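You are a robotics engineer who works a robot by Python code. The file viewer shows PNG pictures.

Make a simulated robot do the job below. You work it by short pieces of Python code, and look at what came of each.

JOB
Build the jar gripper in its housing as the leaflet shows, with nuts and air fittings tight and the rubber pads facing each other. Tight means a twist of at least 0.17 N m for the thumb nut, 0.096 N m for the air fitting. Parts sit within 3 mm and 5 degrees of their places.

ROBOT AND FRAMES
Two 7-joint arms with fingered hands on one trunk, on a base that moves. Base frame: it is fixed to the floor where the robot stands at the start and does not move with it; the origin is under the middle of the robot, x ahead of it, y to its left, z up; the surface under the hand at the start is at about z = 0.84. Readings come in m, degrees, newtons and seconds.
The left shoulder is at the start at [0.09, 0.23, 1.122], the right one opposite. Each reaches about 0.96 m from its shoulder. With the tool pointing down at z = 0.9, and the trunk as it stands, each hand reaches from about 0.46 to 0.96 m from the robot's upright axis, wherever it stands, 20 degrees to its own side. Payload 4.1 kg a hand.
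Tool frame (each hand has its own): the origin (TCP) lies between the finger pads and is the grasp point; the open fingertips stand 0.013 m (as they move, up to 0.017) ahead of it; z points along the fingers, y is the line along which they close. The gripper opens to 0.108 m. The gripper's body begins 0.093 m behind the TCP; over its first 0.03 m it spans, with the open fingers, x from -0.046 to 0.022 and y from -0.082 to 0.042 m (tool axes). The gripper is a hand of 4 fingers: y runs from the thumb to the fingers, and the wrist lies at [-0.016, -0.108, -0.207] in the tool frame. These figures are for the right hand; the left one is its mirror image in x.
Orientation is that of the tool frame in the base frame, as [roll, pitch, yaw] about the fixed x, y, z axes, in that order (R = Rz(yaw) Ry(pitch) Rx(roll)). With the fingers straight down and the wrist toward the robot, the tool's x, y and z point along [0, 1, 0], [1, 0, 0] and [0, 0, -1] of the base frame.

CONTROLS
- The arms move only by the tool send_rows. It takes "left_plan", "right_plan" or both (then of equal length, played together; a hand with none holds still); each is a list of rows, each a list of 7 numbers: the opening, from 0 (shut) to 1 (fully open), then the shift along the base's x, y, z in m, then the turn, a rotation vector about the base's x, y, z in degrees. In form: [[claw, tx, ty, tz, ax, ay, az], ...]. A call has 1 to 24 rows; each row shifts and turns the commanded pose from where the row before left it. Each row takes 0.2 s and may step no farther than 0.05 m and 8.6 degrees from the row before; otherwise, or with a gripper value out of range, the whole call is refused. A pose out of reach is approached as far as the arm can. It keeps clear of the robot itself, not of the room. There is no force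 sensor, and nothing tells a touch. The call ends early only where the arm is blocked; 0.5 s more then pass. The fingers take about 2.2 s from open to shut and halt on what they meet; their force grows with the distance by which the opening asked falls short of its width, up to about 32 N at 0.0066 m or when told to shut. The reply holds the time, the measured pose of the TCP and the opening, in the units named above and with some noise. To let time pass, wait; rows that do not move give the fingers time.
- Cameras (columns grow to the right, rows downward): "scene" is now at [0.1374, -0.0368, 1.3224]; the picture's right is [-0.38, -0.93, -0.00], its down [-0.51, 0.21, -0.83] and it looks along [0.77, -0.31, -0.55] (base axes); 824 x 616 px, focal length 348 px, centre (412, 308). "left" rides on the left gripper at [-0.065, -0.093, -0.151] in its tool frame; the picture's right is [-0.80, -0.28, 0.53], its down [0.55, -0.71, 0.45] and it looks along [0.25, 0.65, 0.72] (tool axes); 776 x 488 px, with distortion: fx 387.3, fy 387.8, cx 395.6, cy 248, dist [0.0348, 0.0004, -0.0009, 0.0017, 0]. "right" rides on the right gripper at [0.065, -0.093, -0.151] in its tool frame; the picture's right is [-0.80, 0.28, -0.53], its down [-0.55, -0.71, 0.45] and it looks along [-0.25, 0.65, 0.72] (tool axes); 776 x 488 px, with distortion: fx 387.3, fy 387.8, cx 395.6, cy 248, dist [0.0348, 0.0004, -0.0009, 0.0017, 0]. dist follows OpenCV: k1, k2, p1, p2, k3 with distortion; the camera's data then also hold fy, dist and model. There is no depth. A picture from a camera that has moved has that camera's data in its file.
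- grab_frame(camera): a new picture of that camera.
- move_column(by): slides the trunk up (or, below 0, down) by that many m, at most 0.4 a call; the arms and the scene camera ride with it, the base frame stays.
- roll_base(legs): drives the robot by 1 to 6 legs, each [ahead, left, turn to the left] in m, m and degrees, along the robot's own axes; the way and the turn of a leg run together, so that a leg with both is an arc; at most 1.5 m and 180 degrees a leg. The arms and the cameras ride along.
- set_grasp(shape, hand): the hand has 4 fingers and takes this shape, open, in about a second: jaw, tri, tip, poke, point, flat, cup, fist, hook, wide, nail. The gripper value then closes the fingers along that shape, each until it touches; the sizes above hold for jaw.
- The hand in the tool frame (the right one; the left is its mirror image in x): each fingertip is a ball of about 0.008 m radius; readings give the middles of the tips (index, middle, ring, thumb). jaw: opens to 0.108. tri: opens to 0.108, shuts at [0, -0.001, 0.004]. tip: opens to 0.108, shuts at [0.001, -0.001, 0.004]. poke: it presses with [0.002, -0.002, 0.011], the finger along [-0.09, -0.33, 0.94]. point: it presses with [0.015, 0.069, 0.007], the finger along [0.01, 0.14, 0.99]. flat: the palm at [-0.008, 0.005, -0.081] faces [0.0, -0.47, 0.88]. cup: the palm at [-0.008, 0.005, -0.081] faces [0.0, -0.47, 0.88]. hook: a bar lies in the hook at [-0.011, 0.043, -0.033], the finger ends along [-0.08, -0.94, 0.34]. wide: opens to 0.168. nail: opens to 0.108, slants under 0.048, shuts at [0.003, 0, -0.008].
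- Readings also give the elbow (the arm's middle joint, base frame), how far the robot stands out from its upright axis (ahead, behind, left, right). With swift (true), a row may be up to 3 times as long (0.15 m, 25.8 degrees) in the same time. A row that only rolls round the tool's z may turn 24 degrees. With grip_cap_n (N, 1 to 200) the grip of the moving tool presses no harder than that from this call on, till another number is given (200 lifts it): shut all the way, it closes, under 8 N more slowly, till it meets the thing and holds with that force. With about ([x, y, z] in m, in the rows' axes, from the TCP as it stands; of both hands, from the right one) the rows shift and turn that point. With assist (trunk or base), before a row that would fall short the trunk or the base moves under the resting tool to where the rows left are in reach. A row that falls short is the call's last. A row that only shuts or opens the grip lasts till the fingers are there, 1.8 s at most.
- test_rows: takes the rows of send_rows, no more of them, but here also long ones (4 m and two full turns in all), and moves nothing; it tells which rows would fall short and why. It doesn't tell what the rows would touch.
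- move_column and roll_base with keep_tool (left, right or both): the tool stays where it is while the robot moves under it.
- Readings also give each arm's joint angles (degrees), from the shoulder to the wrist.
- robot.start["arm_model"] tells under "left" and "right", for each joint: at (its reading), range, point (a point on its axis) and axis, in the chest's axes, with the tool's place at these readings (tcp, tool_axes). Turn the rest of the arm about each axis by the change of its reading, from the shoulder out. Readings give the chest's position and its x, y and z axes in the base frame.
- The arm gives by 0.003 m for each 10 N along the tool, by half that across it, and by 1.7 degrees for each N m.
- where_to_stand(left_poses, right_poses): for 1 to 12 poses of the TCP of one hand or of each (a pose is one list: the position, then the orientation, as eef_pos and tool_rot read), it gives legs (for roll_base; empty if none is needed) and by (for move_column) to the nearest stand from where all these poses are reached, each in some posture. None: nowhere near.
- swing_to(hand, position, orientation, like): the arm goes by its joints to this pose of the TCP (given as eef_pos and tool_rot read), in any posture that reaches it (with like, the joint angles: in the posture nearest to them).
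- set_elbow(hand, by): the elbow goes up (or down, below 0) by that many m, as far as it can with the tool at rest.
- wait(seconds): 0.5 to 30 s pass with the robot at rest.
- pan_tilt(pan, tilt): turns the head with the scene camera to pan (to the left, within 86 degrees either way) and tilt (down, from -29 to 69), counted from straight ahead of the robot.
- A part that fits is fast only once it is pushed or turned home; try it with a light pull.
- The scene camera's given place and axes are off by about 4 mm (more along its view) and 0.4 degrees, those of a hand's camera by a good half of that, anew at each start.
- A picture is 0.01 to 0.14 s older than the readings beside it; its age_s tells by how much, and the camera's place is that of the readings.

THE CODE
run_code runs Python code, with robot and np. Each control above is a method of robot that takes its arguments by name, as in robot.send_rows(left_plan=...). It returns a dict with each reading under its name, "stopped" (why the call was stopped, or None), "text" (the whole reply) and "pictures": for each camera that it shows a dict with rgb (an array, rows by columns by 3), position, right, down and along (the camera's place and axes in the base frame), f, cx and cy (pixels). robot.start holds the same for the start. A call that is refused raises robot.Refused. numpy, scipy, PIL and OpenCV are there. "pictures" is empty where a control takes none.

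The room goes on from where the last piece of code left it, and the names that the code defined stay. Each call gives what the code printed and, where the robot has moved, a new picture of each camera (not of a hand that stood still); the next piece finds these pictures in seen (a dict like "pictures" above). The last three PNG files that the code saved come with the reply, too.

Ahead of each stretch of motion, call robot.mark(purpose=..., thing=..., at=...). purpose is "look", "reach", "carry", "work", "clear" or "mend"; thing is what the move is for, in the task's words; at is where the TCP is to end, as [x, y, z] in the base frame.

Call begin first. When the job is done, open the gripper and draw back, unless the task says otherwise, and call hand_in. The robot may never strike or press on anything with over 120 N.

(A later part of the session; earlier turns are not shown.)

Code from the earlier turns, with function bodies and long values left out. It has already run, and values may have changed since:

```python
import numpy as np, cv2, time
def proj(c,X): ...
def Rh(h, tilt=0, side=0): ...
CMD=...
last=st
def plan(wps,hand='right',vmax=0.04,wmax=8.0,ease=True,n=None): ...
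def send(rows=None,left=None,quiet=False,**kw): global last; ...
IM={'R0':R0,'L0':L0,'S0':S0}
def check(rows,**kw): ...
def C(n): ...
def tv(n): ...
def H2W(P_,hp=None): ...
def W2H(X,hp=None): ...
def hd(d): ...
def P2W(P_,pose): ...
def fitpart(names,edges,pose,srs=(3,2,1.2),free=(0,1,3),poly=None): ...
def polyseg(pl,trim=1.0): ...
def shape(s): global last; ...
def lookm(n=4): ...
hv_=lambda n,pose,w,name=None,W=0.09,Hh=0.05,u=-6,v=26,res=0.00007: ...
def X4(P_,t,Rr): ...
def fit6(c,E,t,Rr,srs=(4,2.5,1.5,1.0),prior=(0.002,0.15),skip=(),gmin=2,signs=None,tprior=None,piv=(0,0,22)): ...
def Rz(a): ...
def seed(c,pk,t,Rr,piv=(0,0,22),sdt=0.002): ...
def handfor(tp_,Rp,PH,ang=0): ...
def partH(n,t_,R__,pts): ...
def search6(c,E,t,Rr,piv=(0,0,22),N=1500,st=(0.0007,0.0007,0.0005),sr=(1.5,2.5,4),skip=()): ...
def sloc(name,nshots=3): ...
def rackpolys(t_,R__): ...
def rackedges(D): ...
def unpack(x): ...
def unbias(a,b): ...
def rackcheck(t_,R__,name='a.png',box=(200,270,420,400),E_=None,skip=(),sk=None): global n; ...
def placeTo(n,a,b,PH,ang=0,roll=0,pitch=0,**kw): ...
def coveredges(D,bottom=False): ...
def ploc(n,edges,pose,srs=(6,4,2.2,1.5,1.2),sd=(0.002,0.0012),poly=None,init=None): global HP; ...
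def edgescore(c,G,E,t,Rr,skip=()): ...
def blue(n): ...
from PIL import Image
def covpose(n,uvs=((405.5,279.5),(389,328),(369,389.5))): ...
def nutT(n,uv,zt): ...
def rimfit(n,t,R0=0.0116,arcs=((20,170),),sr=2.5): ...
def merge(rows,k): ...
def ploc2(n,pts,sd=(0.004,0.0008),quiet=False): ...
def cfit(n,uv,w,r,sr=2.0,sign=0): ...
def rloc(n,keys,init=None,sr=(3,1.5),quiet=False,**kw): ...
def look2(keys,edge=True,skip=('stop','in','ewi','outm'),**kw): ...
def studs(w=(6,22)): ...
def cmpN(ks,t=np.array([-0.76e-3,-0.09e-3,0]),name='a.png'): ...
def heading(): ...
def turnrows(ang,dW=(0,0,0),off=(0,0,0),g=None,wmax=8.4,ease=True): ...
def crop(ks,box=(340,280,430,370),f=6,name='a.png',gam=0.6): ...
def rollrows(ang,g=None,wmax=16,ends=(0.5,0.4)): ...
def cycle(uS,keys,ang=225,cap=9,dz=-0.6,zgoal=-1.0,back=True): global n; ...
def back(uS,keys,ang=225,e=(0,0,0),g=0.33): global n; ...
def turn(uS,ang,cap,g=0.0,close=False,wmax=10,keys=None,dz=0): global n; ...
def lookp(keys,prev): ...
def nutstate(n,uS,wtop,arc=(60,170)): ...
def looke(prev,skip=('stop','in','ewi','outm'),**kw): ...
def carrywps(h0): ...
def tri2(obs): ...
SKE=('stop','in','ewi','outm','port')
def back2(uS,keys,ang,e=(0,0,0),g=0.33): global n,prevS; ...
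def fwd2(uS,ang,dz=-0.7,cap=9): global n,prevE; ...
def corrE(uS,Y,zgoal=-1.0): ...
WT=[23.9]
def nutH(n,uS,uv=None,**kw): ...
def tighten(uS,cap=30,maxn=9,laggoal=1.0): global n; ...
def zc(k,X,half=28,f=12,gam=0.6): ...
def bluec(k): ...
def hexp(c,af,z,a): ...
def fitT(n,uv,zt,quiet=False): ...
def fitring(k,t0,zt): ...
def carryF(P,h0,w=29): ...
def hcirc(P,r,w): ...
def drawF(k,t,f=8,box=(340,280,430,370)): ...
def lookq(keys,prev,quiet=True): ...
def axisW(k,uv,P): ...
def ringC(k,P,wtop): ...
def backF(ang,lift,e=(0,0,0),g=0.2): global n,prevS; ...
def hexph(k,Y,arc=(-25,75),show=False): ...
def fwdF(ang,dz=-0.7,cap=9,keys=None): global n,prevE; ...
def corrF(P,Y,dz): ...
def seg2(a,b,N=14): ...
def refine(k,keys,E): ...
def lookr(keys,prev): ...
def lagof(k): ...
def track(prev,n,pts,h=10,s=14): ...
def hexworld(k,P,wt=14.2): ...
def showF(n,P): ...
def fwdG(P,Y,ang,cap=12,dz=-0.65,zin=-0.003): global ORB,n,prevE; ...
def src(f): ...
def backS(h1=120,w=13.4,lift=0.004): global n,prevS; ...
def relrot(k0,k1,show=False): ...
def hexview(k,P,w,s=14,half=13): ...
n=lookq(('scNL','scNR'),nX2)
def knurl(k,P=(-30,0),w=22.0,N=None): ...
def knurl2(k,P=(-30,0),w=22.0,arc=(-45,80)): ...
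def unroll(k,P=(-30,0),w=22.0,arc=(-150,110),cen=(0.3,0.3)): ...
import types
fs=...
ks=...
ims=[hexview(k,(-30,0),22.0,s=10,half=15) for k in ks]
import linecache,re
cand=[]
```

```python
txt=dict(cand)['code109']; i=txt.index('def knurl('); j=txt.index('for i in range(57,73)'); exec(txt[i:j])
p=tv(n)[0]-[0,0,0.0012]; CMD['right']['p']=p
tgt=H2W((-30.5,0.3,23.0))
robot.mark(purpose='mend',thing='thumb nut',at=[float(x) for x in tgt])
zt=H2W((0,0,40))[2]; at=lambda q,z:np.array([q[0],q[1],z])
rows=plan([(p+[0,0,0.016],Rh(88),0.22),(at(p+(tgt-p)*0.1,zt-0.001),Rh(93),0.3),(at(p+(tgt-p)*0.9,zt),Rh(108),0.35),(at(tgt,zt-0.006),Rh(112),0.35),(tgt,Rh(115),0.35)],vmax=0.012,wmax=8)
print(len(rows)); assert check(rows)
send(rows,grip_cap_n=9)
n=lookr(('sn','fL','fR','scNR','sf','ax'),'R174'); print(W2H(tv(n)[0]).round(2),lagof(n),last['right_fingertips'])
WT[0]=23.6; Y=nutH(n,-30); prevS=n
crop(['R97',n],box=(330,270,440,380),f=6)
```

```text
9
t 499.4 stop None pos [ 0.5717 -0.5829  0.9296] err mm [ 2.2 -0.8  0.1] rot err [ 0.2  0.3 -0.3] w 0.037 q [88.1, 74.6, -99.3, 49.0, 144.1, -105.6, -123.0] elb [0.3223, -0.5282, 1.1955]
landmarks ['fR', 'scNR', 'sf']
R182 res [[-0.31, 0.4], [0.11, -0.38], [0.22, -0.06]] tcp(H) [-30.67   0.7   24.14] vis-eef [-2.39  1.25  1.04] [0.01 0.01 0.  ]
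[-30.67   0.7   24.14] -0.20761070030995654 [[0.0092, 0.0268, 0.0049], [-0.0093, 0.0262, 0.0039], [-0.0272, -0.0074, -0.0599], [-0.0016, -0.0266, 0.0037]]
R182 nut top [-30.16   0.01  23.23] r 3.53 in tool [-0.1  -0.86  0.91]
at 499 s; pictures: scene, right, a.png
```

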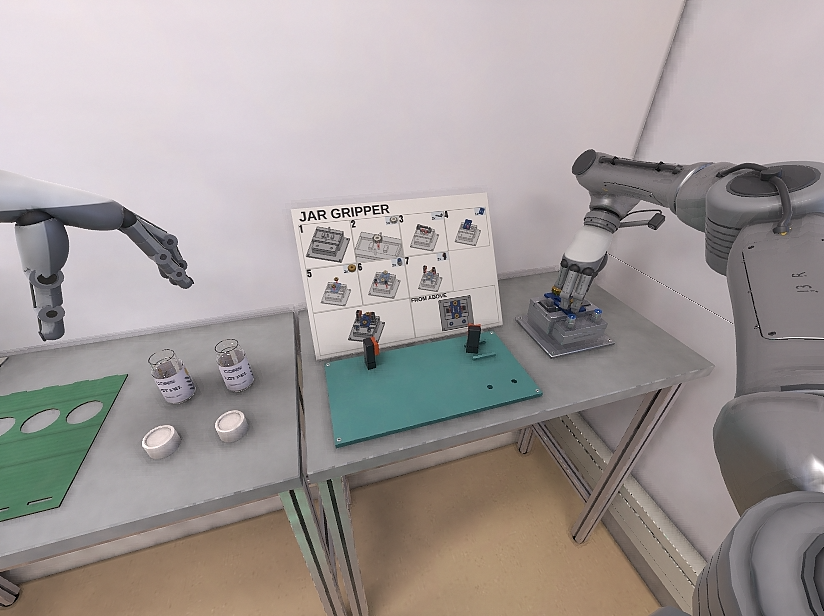

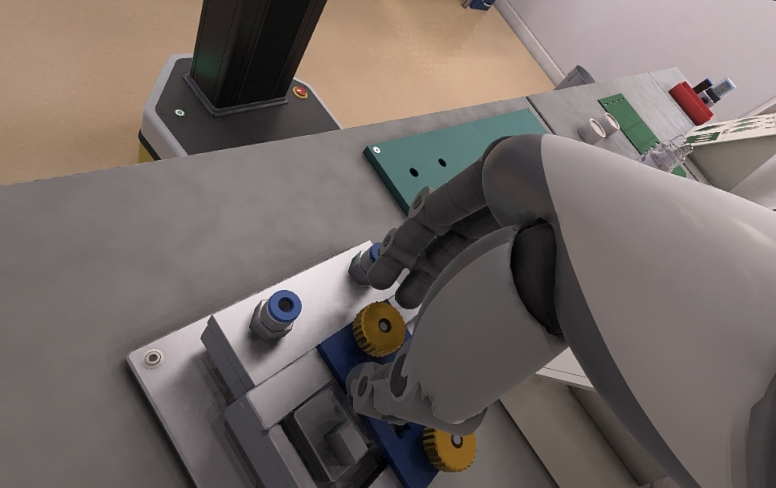

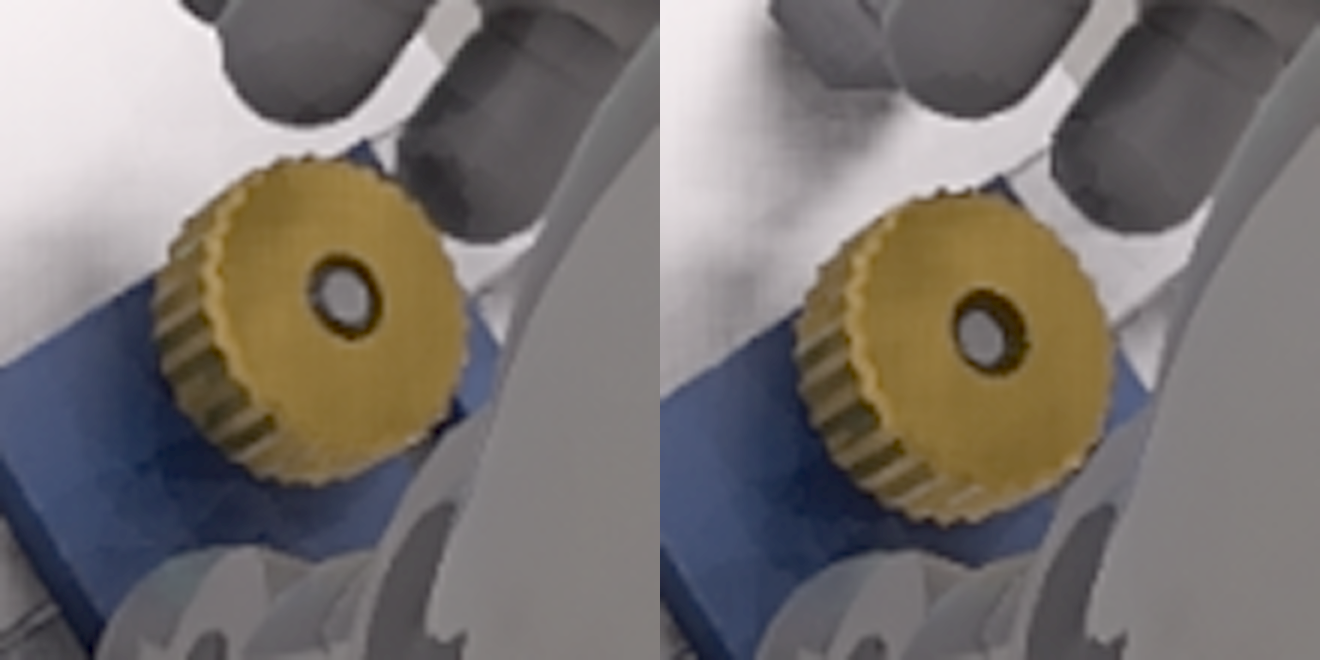

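```python
def studoff(k,w):
    WT[0]=w; Y=nutH(k,-30,quiet=True); c=C(k)
    uv,Xs,_=cfit(k,proj(c,H2W((-30,0,22))[None])[0],22.0,2.0,sr=1.2,sign=0)
    Ys=axisW(k,uv,(-30,0)); return Y[2].round(2),Ys[2].round(2),(Y[2]-Ys[2]).round(2)
for k,w in [('R89',25.5),('R91',24.8),('R93',24),('R95',23.3),('R97',22.5),('R106',22.1),(n,23.3)]:
    try: print(k,studoff(k,w))
    except Exception as e: print(k,e)
crop(['R93','R95','R97',n],box=(365,300,410,345),f=10)
```

```text
R89 (np.float64(25.26), np.float64(22.59), np.float64(2.67))
R91 (np.float64(24.48), np.float64(22.16), np.float64(2.32))
R93 (np.float64(23.58), np.float64(22.09), np.float64(1.49))
R95 (np.float64(22.75), np.float64(21.68), np.float64(1.07))
R97 (np.float64(22.16), np.float64(21.99), np.float64(0.17))
R106 (np.float64(22.06), np.float64(22.16), np.float64(-0.1))
R182 (np.float64(23.23), np.float64(21.94), np.float64(1.29))
at 499 s; pictures: a.png
```

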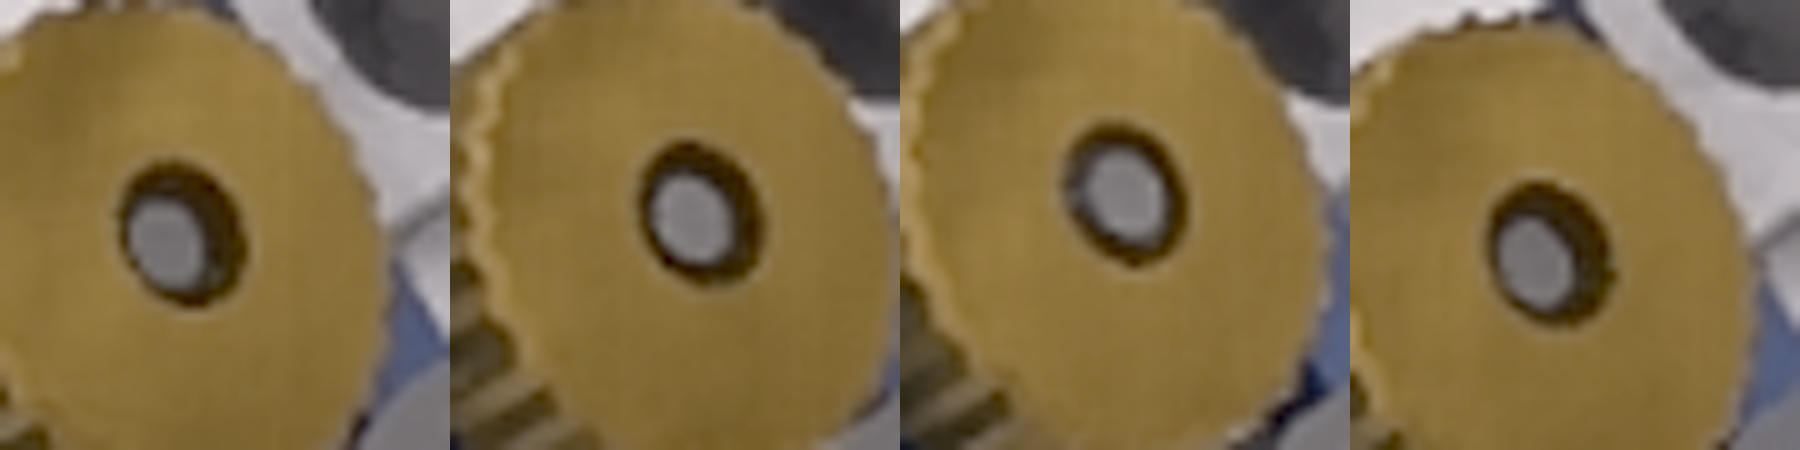

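```python
robot.mark(purpose='mend',thing='thumb nut',at=[float(x) for x in H2W((-30,0,21.5))])
p,Rv=tv(n); CMD['right']['p']=p; d=Rv@np.array([0.0,-0.0006,0.0012])
rows=[[0.27,*map(float,d),0,0,0],[0.1,0,0,0,0,0,0],[0.1,0,0,-0.0006,0,0,-7.0]]+rollrows(-280,g=0.1,wmax=16,ends=(0.8,0.4))
print(len(rows)); assert check(rows)
send(rows,grip_cap_n=9)
print(last['right_fingertips'])
n=looke('R96',skip=SKE); WT[0]=22.5; Y1=nutH(n,-30); print(W2H(tv(n)[0]).round(2),lagof(n))
```

```text
22
t 505.1 stop None pos [ 0.5721 -0.5845  0.9277] err mm [ 2.5 -2.3 -1.1] rot err [-0.7  0.2  0.2] w 0.0169 q [107.0, 64.6, -135.5, 66.8, 129.4, -100.9, 173.8] elb [0.359, -0.4684, 1.2543]
[[0.009, 0.0149, 0.0038], [-0.0092, 0.0156, 0.0041], [-0.0272, -0.0042, -0.0707], [-0.0003, -0.0193, 0.0029]]
R183 nut top [-30.17  -0.46  23.42] r 3.53 in tool [-0.58 -1.36 -0.72]
[-31.36  -1.36  22.71] 0.1813313292367127
at 505 s; pictures: scene, right
```

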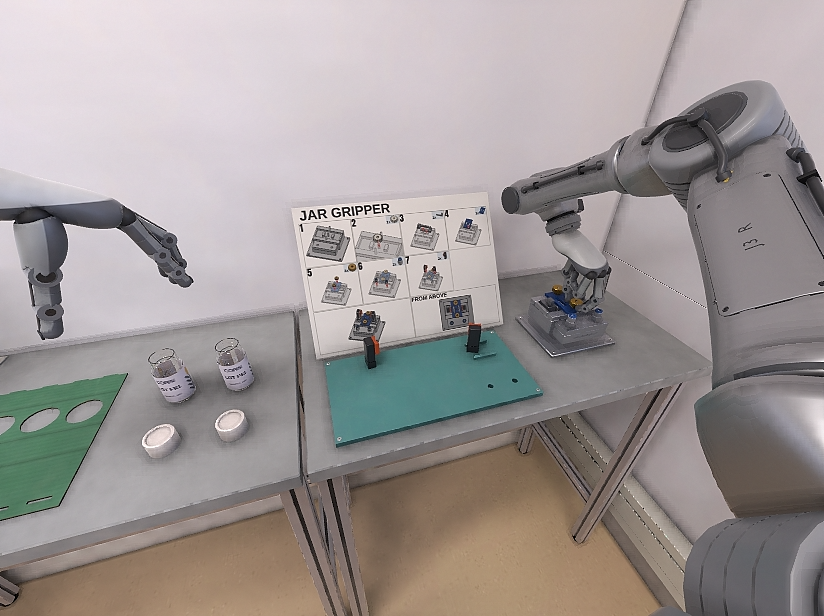

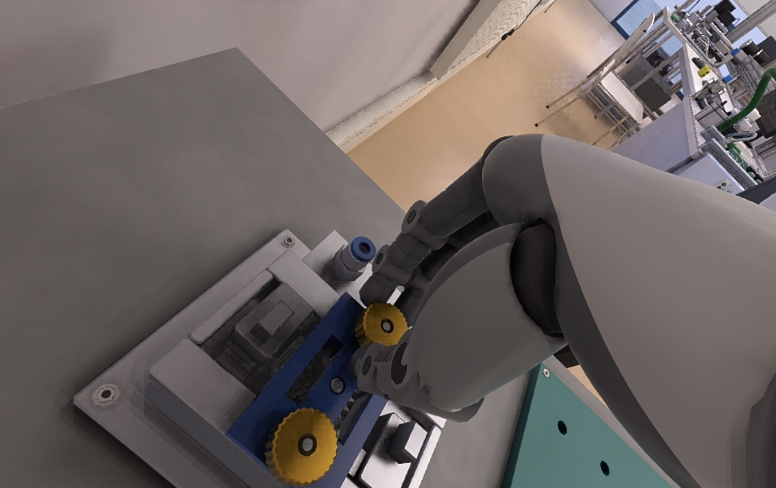

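```python
g=0.33; ang=287
rows=[[g,0,0,0,0,0,0],[g,*map(float,hd((0.3,0.3,-0.6))),0,0,7.0]]+rollrows(ang-7,g=g,wmax=22,ends=(0.7,0.4))
assert check(rows)
send(rows)
n=lookq(('fR','scNR','sf'),prevS); prevS=n; print(W2H(tv(n)[0]).round(2),lagof(n),last['right_fingertips'])
WT[0]=22.5; Y=nutH(n,-30); print(studoff(n,22.5), knurl(n,Y))
crop(['R95','R97','R182',n],box=(365,300,410,345),f=10)
```

```text
t 509.7 stop None pos [ 0.5728 -0.5845  0.9258] err mm [ 2.9 -2.6 -2.4] rot err [ 0.4 -0.1  0.2] w 0.0367 q [83.7, 75.4, -90.0, 50.1, 139.5, -106.8, -121.2] elb [0.3221, -0.5349, 1.1807]
[-30.45   0.28  20.14] 0.32496717376794493 [[0.0097, 0.027, 0.0036], [-0.009, 0.0262, 0.0034], [-0.0276, -0.0078, -0.0597], [-0.0016, -0.0257, 0.0029]]
R184 nut top [-30.39   0.02  22.41] r 3.49 in tool [ 0.07 -0.24 -2.27]
(np.float64(22.41), np.float64(21.8), np.float64(0.61)) (6.083194918842233, 0.7335952214247009)
at 510 s; pictures: scene, right, a.png
```

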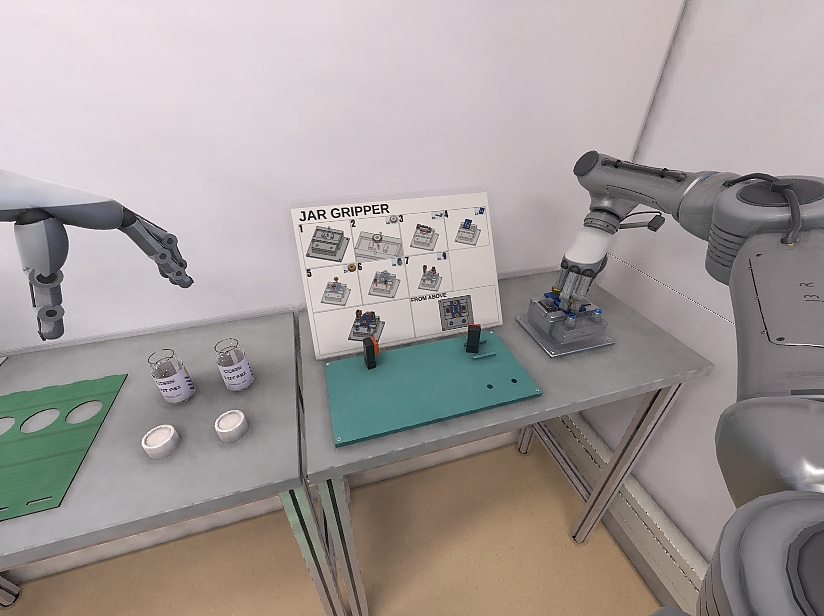

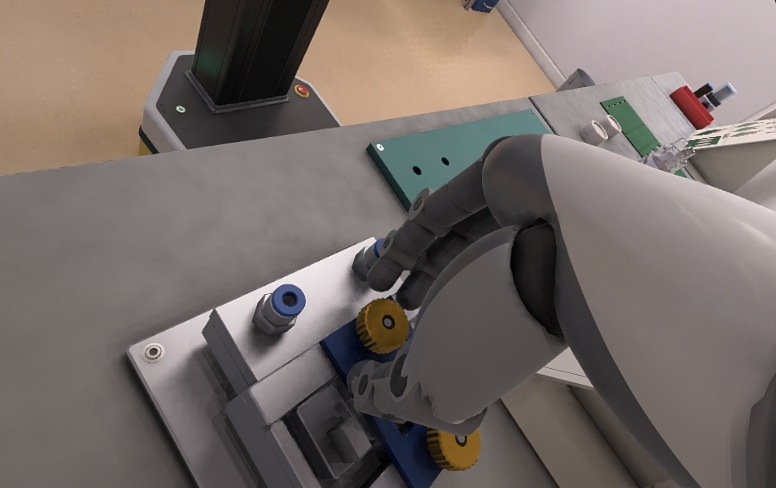

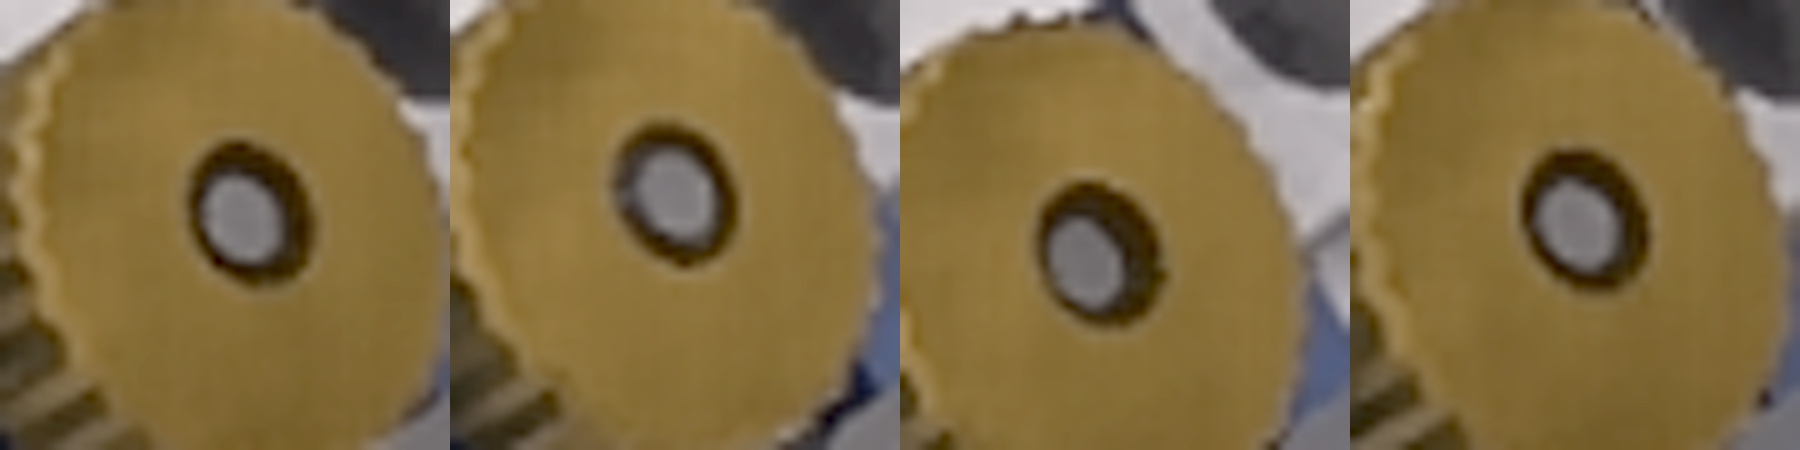

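```python
CMD['right']['p']=tv(n)[0]
rows=[[0.1,0,0,0,0,0,0],[0.1,0,0,0.0,0,0,-7.0]]+rollrows(-193,g=0.1,wmax=16,ends=(0.8,0.4))
assert check(rows)
send(rows,grip_cap_n=9)
print(last['right_fingertips'])
n=looke('R105',skip=SKE); WT[0]=22.2; Y1=nutH(n,-30); print(W2H(tv(n)[0]).round(2),lagof(n))
crop(['R105','R106',n],box=(355,295,415,355),f=9)
```

```text
t 513.8 stop None pos [ 0.5703 -0.5828  0.9261] err mm [ 0.8 -0.7 -0.5] rot err [-0.2 -0.4  0.3] w 0.0181 q [96.2, 91.5, -109.7, 111.5, 68.5, -86.3, 125.6] elb [0.2249, -0.5748, 1.2266]
[[0.0094, 0.0159, 0.0041], [-0.0099, 0.0162, 0.003], [-0.027, -0.004, -0.0707], [-0.0005, -0.0177, 0.0029]]
R185 nut top [-29.81  -0.08  22.41] r 3.49 in tool [ 1.15 -0.63 -1.75]
[-30.82  -0.9   20.65] 0.2932737566735142
at 514 s; pictures: scene, right, a.png
```

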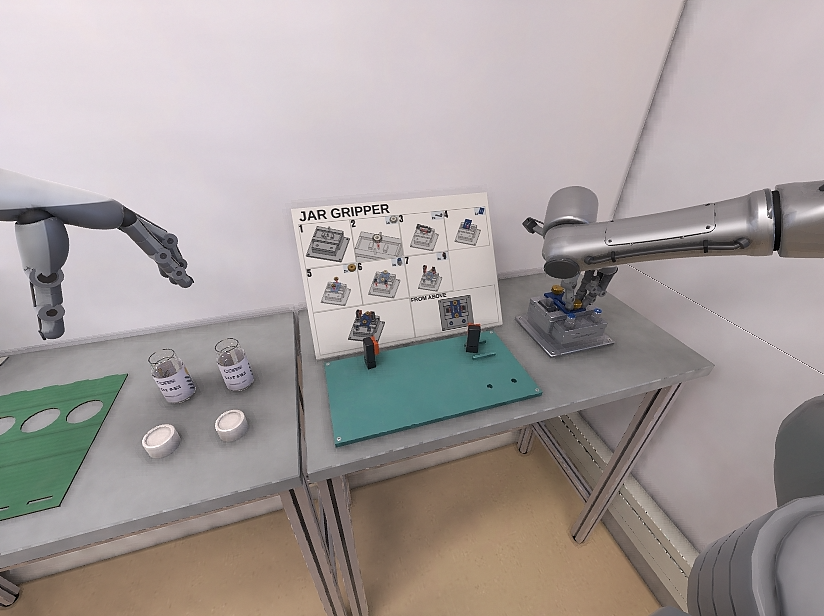

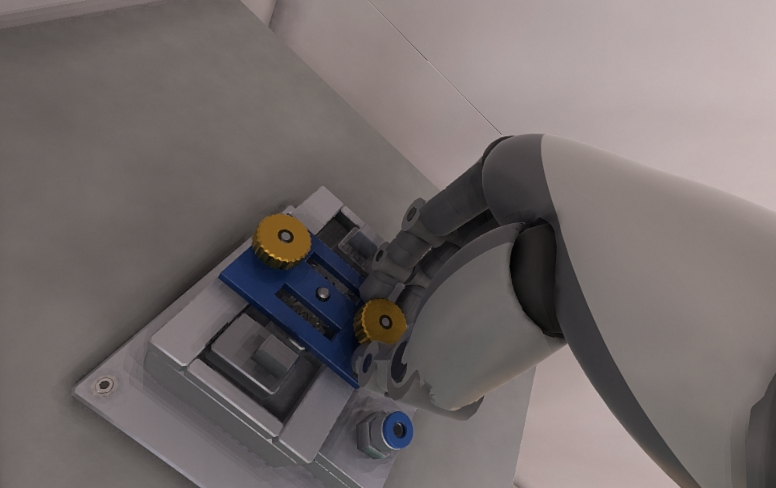

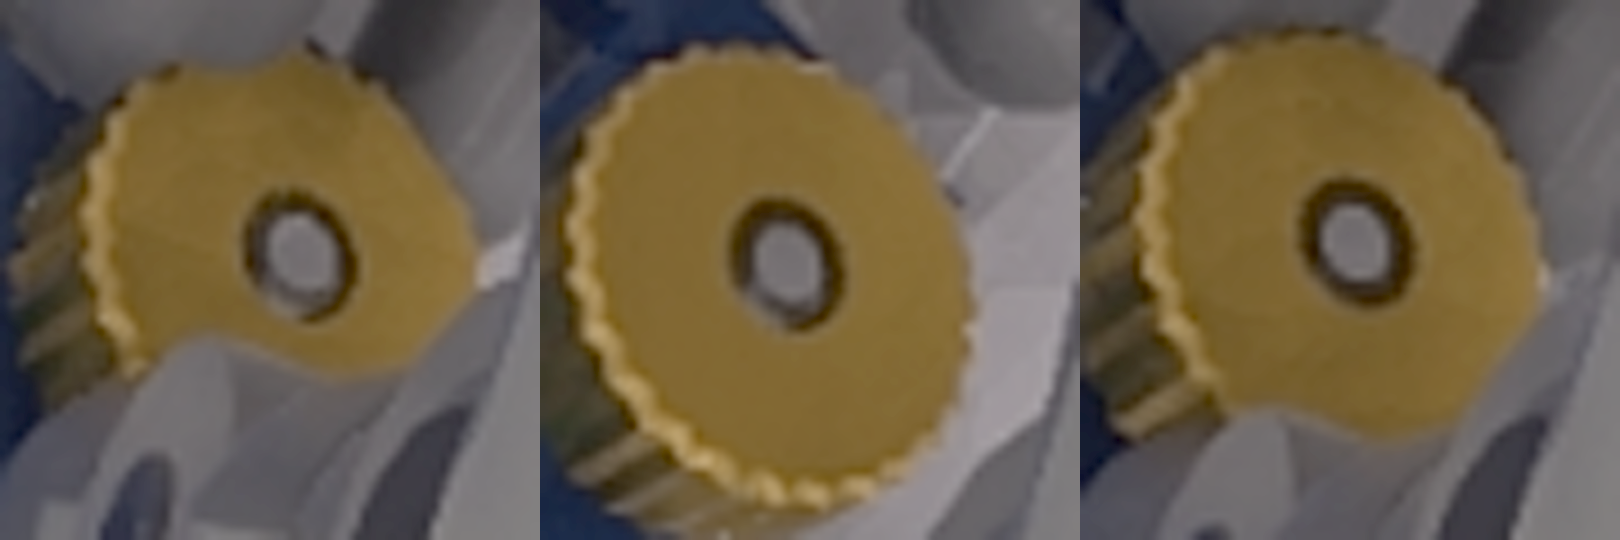

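```python
rows=rollrows(-85,g=0.1,wmax=16,ends=(0.6,0.4)); rows[0][3]=-0.0; 
assert check(rows)
send(rows,grip_cap_n=9)
print(last['right_fingertips'])
n=looke('R183',skip=SKE); WT[0]=22.6; Y1=nutH(n,-30); print(W2H(tv(n)[0]).round(2),lagof(n))
for k in ['R185',n]: print(knurl(k,nutH(k,-30,quiet=True),arc=(60,170)))
crop(['R96','R183',n],box=(355,295,415,355),f=9)
```

```text
t 515.7 stop None pos [ 0.5732 -0.5828  0.927 ] err mm [ 3.7 -0.7  0.4] rot err [-0.3 -0.2 -0.1] w 0.0186 q [106.3, 65.6, -133.2, 68.0, 127.4, -100.9, 173.7] elb [0.357, -0.4732, 1.2534]
[[0.0094, 0.0159, 0.0041], [-0.0099, 0.0162, 0.003], [-0.027, -0.004, -0.0707], [-0.0012, -0.0183, 0.0026]]
R186 nut top [-30.12  -0.37  22.65] r 3.51 in tool [ 0.16 -0.46 -1.28]
[-30.6   -0.34  21.36] -0.18481208028498486
(1.5625461088868235, 0.6606672751336834)
(2.576968600950013, 0.780138586198267)
at 516 s; pictures: scene, right, a.png
```

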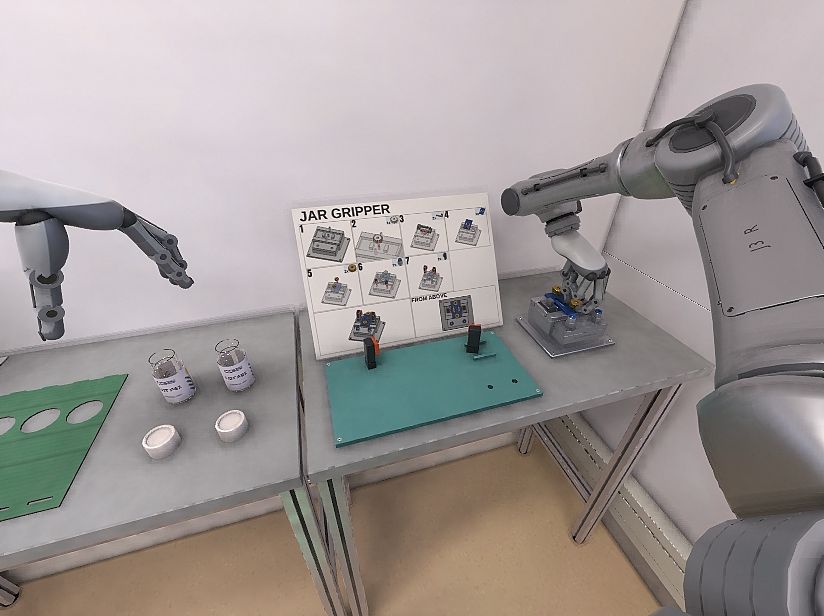

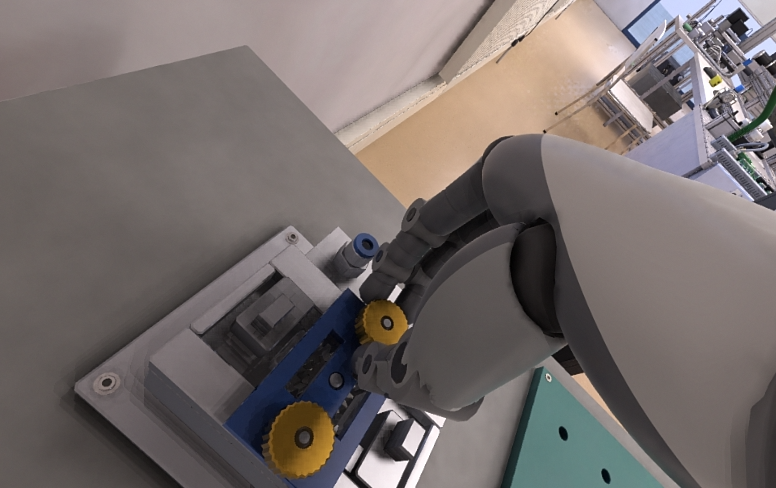

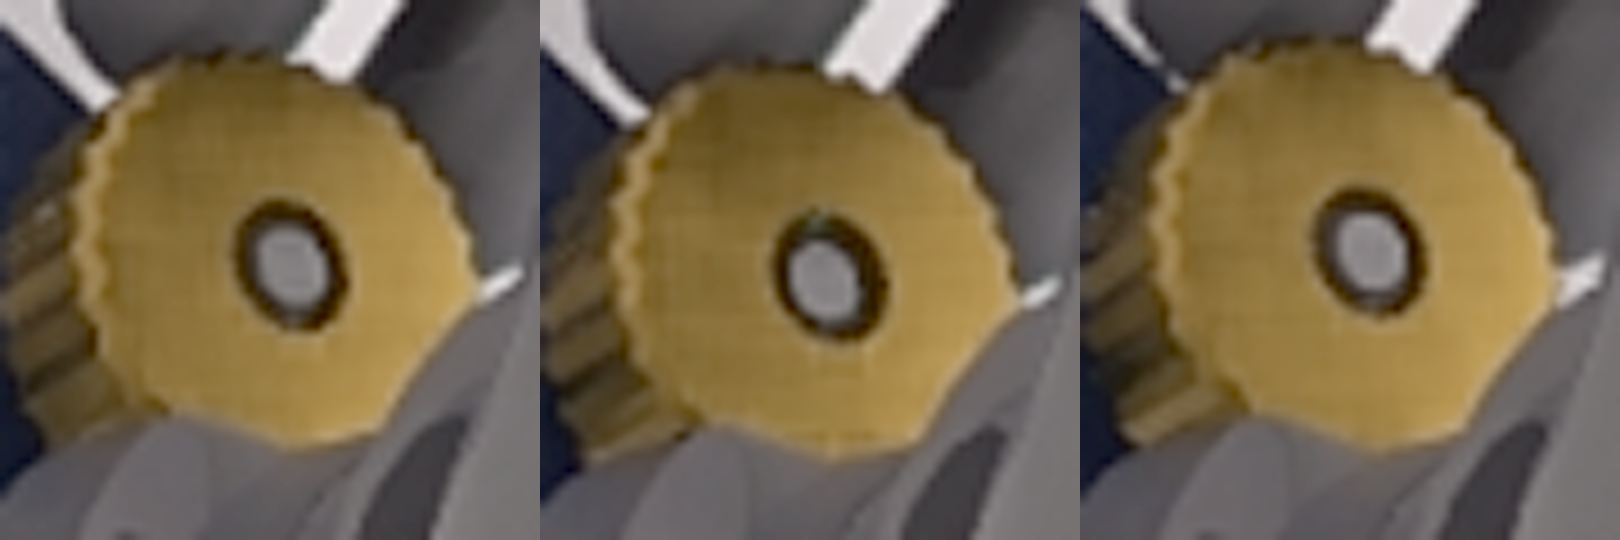

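```python
WT[0]=22.7; print(nutH('R96',-30))
g=0.33; ang=285
rows=[[g,0,0,0,0,0,0],[g,*map(float,hd((0.0,0.0,0.2))),0,0,7.0]]+rollrows(ang-7,g=g,wmax=22,ends=(0.7,0.4))
assert check(rows)
send(rows)
n=lookq(('fR','scNR','sf'),prevS); prevS=n; print(W2H(tv(n)[0]).round(2),lagof(n),last['right_fingertips'])
WT[0]=22.0; Y=nutH(n,-30); print(studoff(n,22.0), knurl(n,Y))
crop(['R97','R184',n],box=(365,300,410,345),f=10)
```

```text
R96 nut top [-30.12  -0.34  22.83] r 3.48 in tool [-0.45 -0.68 -0.64]
[-30.121   -0.3394  22.8294]
t 521.2 stop None pos [ 0.5737 -0.5833  0.9275] err mm [ 4.2 -1.2  0.7] rot err [ 0.2  0.2 -0.1] w 0.0348 q [84.2, 75.2, -91.1, 50.0, 139.8, -106.6, -121.0] elb [0.3212, -0.5329, 1.185]
[-30.15   0.9   20.83] 0.004573118521307151 [[0.0092, 0.0248, 0.0047], [-0.0089, 0.0256, 0.0046], [-0.0269, -0.0081, -0.0591], [-0.002, -0.0264, 0.0026]]
R187 nut top [-30.44   0.02  21.73] r 3.5 in tool [ 0.69 -0.61 -0.9 ]
(np.float64(21.73), np.float64(21.73), np.float64(0.0)) (5.245445272669359, 0.7889880615271013)
at 521 s; pictures: scene, right, a.png
```

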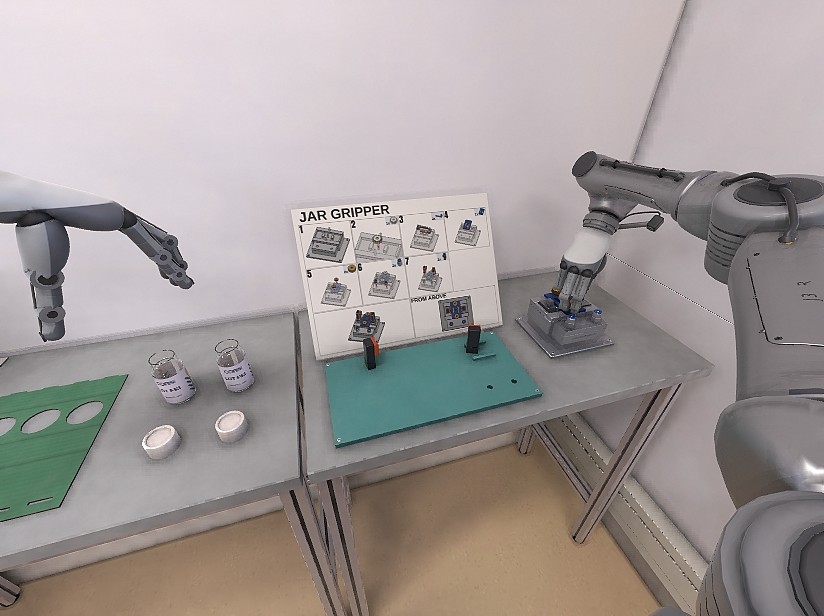

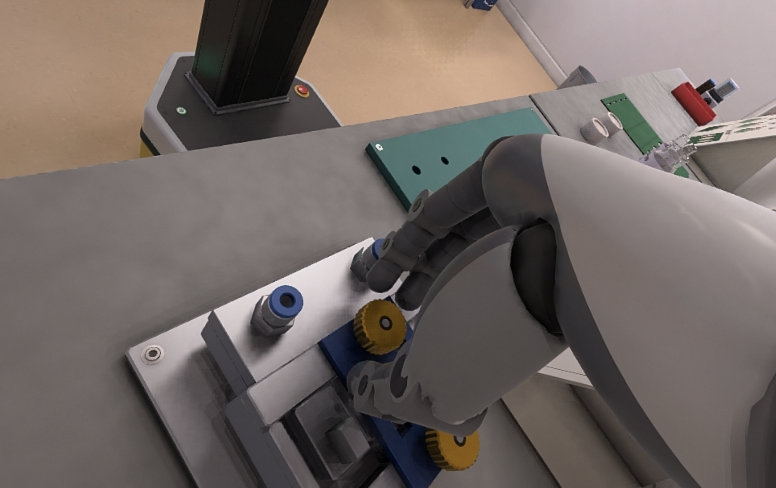

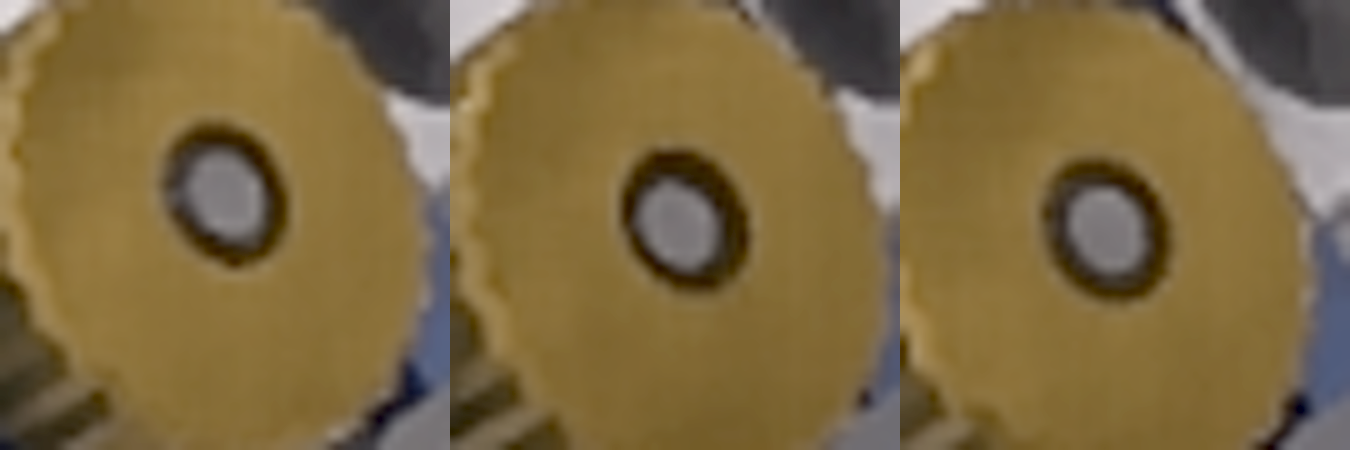

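```python
robot.mark(purpose='work',thing='thumb nut',at=[float(x) for x in H2W((-30,0,20.5))])
CMD['right']['p']=tv(n)[0]
send([[0.1,0,0,0,0,0,0],[0.1,0,0,0,0,0,0]],grip_cap_n=24)
n=lookq(('fR','scNR','sf'),prevS); nutstate(n,-30,21.8); nN0=n
rows=rollrows(-45,g=0.1,wmax=12,ends=(0.7,0.5)); rows[0][3]=-0.0
assert check(rows)
send(rows,grip_cap_n=24)
n=lookr(('fR','fL','scNR','scNL','sf','ax'),nN0); nutstate(n,-30,21.8)
crop([nN0,n],box=(345,285,425,365),f=9)
```

```text
t 522.7 stop None pos [ 0.5742 -0.5834  0.9263] err mm [ 4.3 -1.9 -1. ] rot err [ 0.2  0.2 -0.2] w 0.0148 q [84.2, 75.1, -91.1, 49.9, 139.8, -106.5, -121.1] elb [0.3184, -0.5331, 1.1842]
lost sf 0.65
R188 top [-30.46   0.02  21.08] in tool [ 2.3 -0.2 -1.6] head 114.92 lag -0.08 knurl amp 0.66 world 7.3 [[11.2, 15.2, 4.1], [-8.5, 13.4, 3.1], [-0.1, -15.8, 2.8]] 0.0148
t 524.2 stop None pos [ 0.5721 -0.5857  0.926 ] err mm [ 2.2 -4.2 -1.3] rot err [ 0.3 -0.1  0.2] w 0.0155 q [85.9, 90.5, -94.9, 70.4, 146.5, -75.2, -83.2] elb [0.2312, -0.58, 1.2093]
landmarks ['fR', 'fL', 'scNL']
drop fR 3.033316595483034
R189 res [[-0.1, 0.08], [-0.25, 0.38], [0.49, -0.65]] tcp(H) [-29.45  -0.26  20.48] vis-eef [-1.65  2.98  0.98] [0.03 0.03 0.03]
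R189 top [-29.75  -0.28  21.8 ] in tool [ 0.3 -0.1 -1.3] head 70.19 lag 0.19 knurl amp 0.75 world 10.0 [[10.0, 15.0, 3.9], [-9.9, 14.2, 3.5], [-0.4, -16.9, 3.4]] 0.0155
at 524 s; pictures: scene, right, a.png
```

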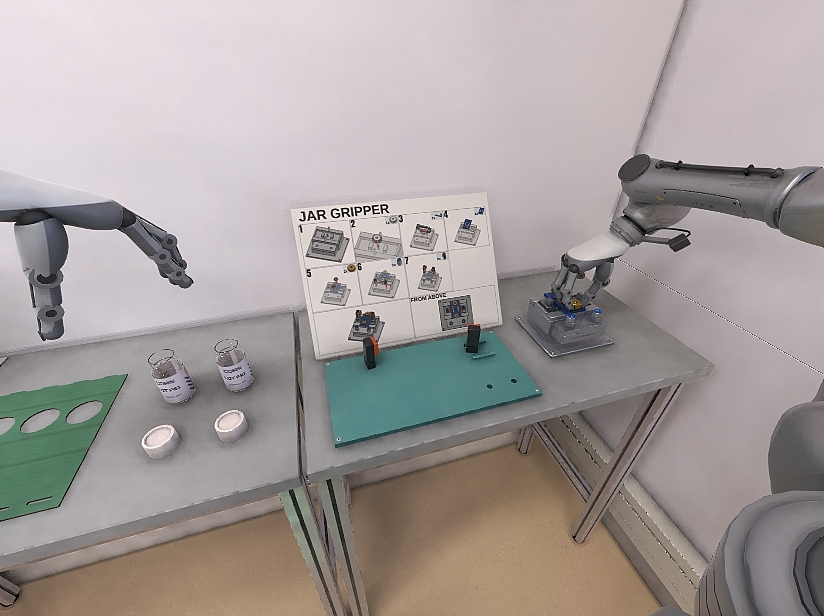

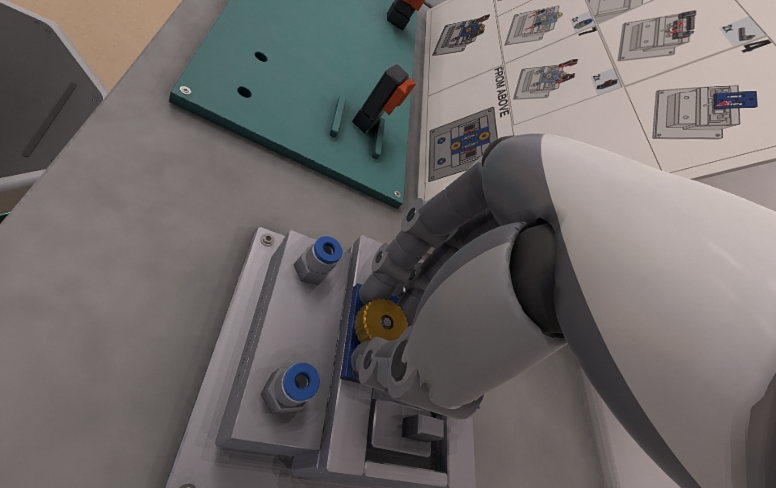

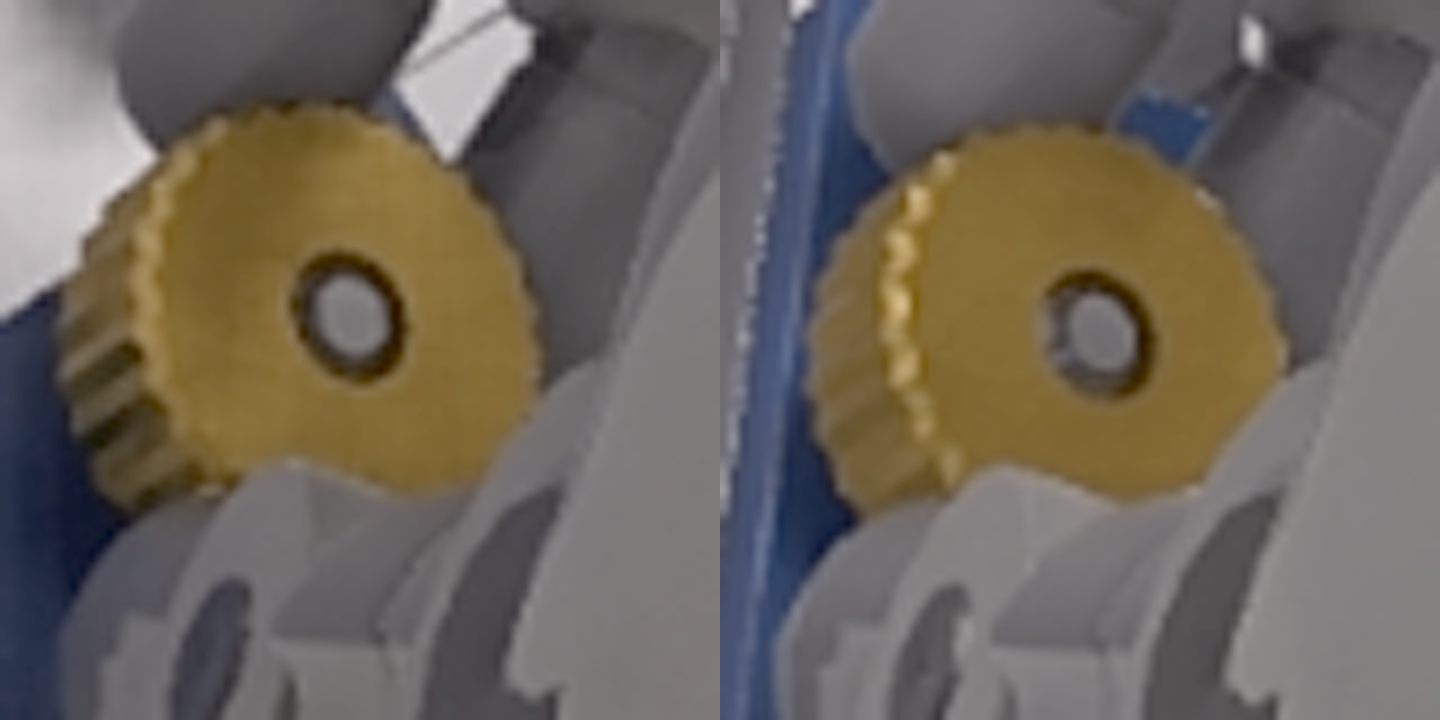

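```python
def nstep(ang,cap,g=0.1,dx=0.0,keys=('fL','scNL')):
    global n
    N=int(np.ceil(abs(ang)/8.5)); xt=CMD['right']['R'][:,0]
    rows=[[g,*map(float,xt*dx*1e-3/N),0,0,float(-ang/N)]]*N
    assert check(rows)
    send(rows,grip_cap_n=cap); n0=n
    n=lookr(keys,n0); nutstate(n,-30,21.8); crop([n0,n],box=(345,285,425,365),f=9)
nstep(20,24,keys=('fL','scNL','fR'))
```

```text
t 525.3 stop None pos [ 0.5709 -0.5838  0.9261] err mm [ 1.  -2.3 -1.2] rot err [ 0.2  0.1 -0.1] w 0.0147 q [90.7, 96.9, -100.8, 82.4, 142.1, -58.6, -62.8] elb [0.19, -0.59, 1.2211]
landmarks ['fL', 'scNL', 'fR']
drop fR 3.027778401474771
R190 res [[-0.25, 0.46], [0.4, -0.78], [-0.05, 0.12]] tcp(H) [-30.11   0.3   20.78] vis-eef [-1.06  1.7   1.18] [0.03 0.02 0.04]
R190 top [-29.88  -0.3   21.99] in tool [-0.5 -0.4 -1.2] head 49.93 lag -0.07 knurl amp 0.63 world 12.4 [[9.5, 14.0, 3.6], [-9.9, 14.2, 3.5], [-0.4, -16.9, 3.4]] 0.0147
at 525 s; pictures: scene, right, a.png
```

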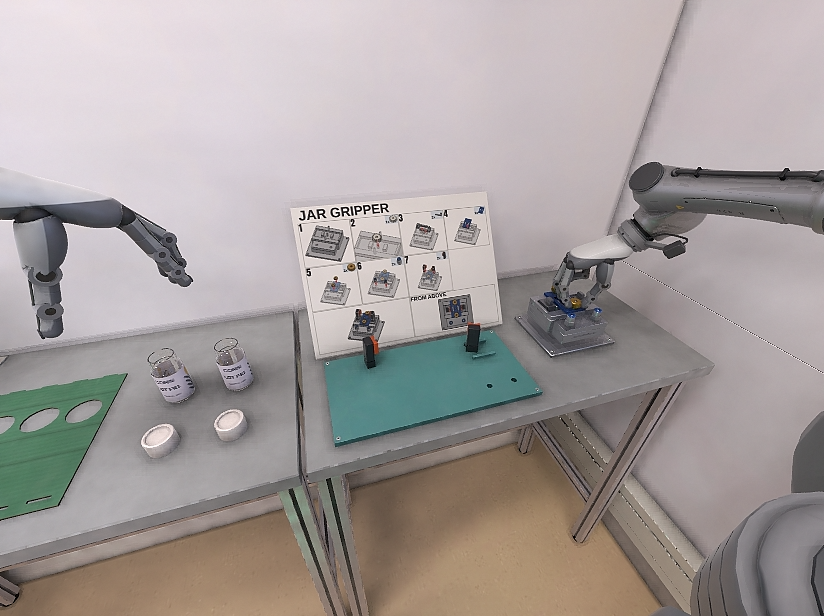

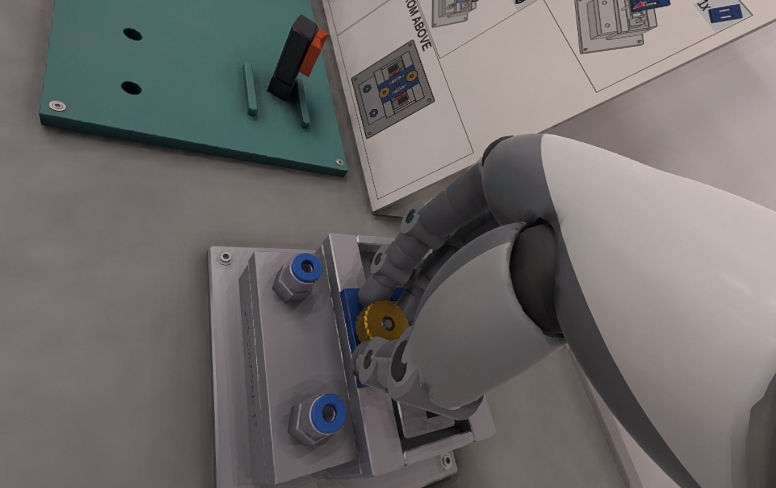

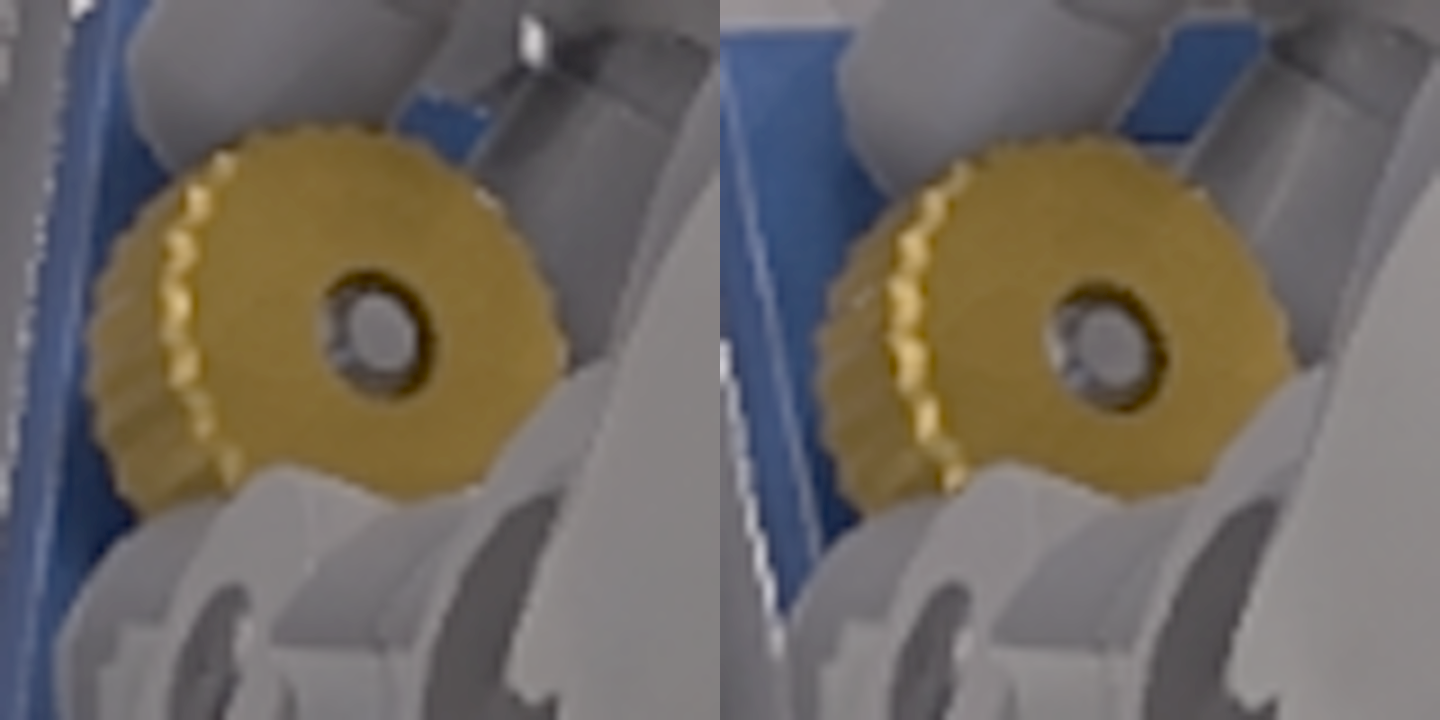

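```python
nstep(24,24,dx=-0.6,keys=('fL','scNL','scNR'))
```

```text
t 526.4 stop None pos [ 0.5713 -0.5834  0.926 ] err mm [ 1.  -1.5 -1.3] rot err [ 0.4 -0.1  0.4] w 0.0156 q [93.9, 102.9, -104.8, 97.1, 123.5, -41.8, -28.0] elb [0.1492, -0.5966, 1.2267]
landmarks ['fL', 'scNL']
drop fL 3.012808474080486
drop fL 2.927153886532385
R191 res [[-0.0, -0.0]] tcp(H) [-28.78   0.84  20.2 ] vis-eef [-0.09  1.72  0.7 ] [ 0. -0.  0.]
R191 top [-30.     0.04  22.36] in tool [-0.  -1.5 -2.2] head 26.42 lag 0.42 knurl amp 0.65 world 10.1 [[9.5, 14.0, 3.6], [-9.5, 14.9, 4.0], [-0.4, -16.9, 3.4]] 0.0156
at 526 s; pictures: scene, right, a.png
```

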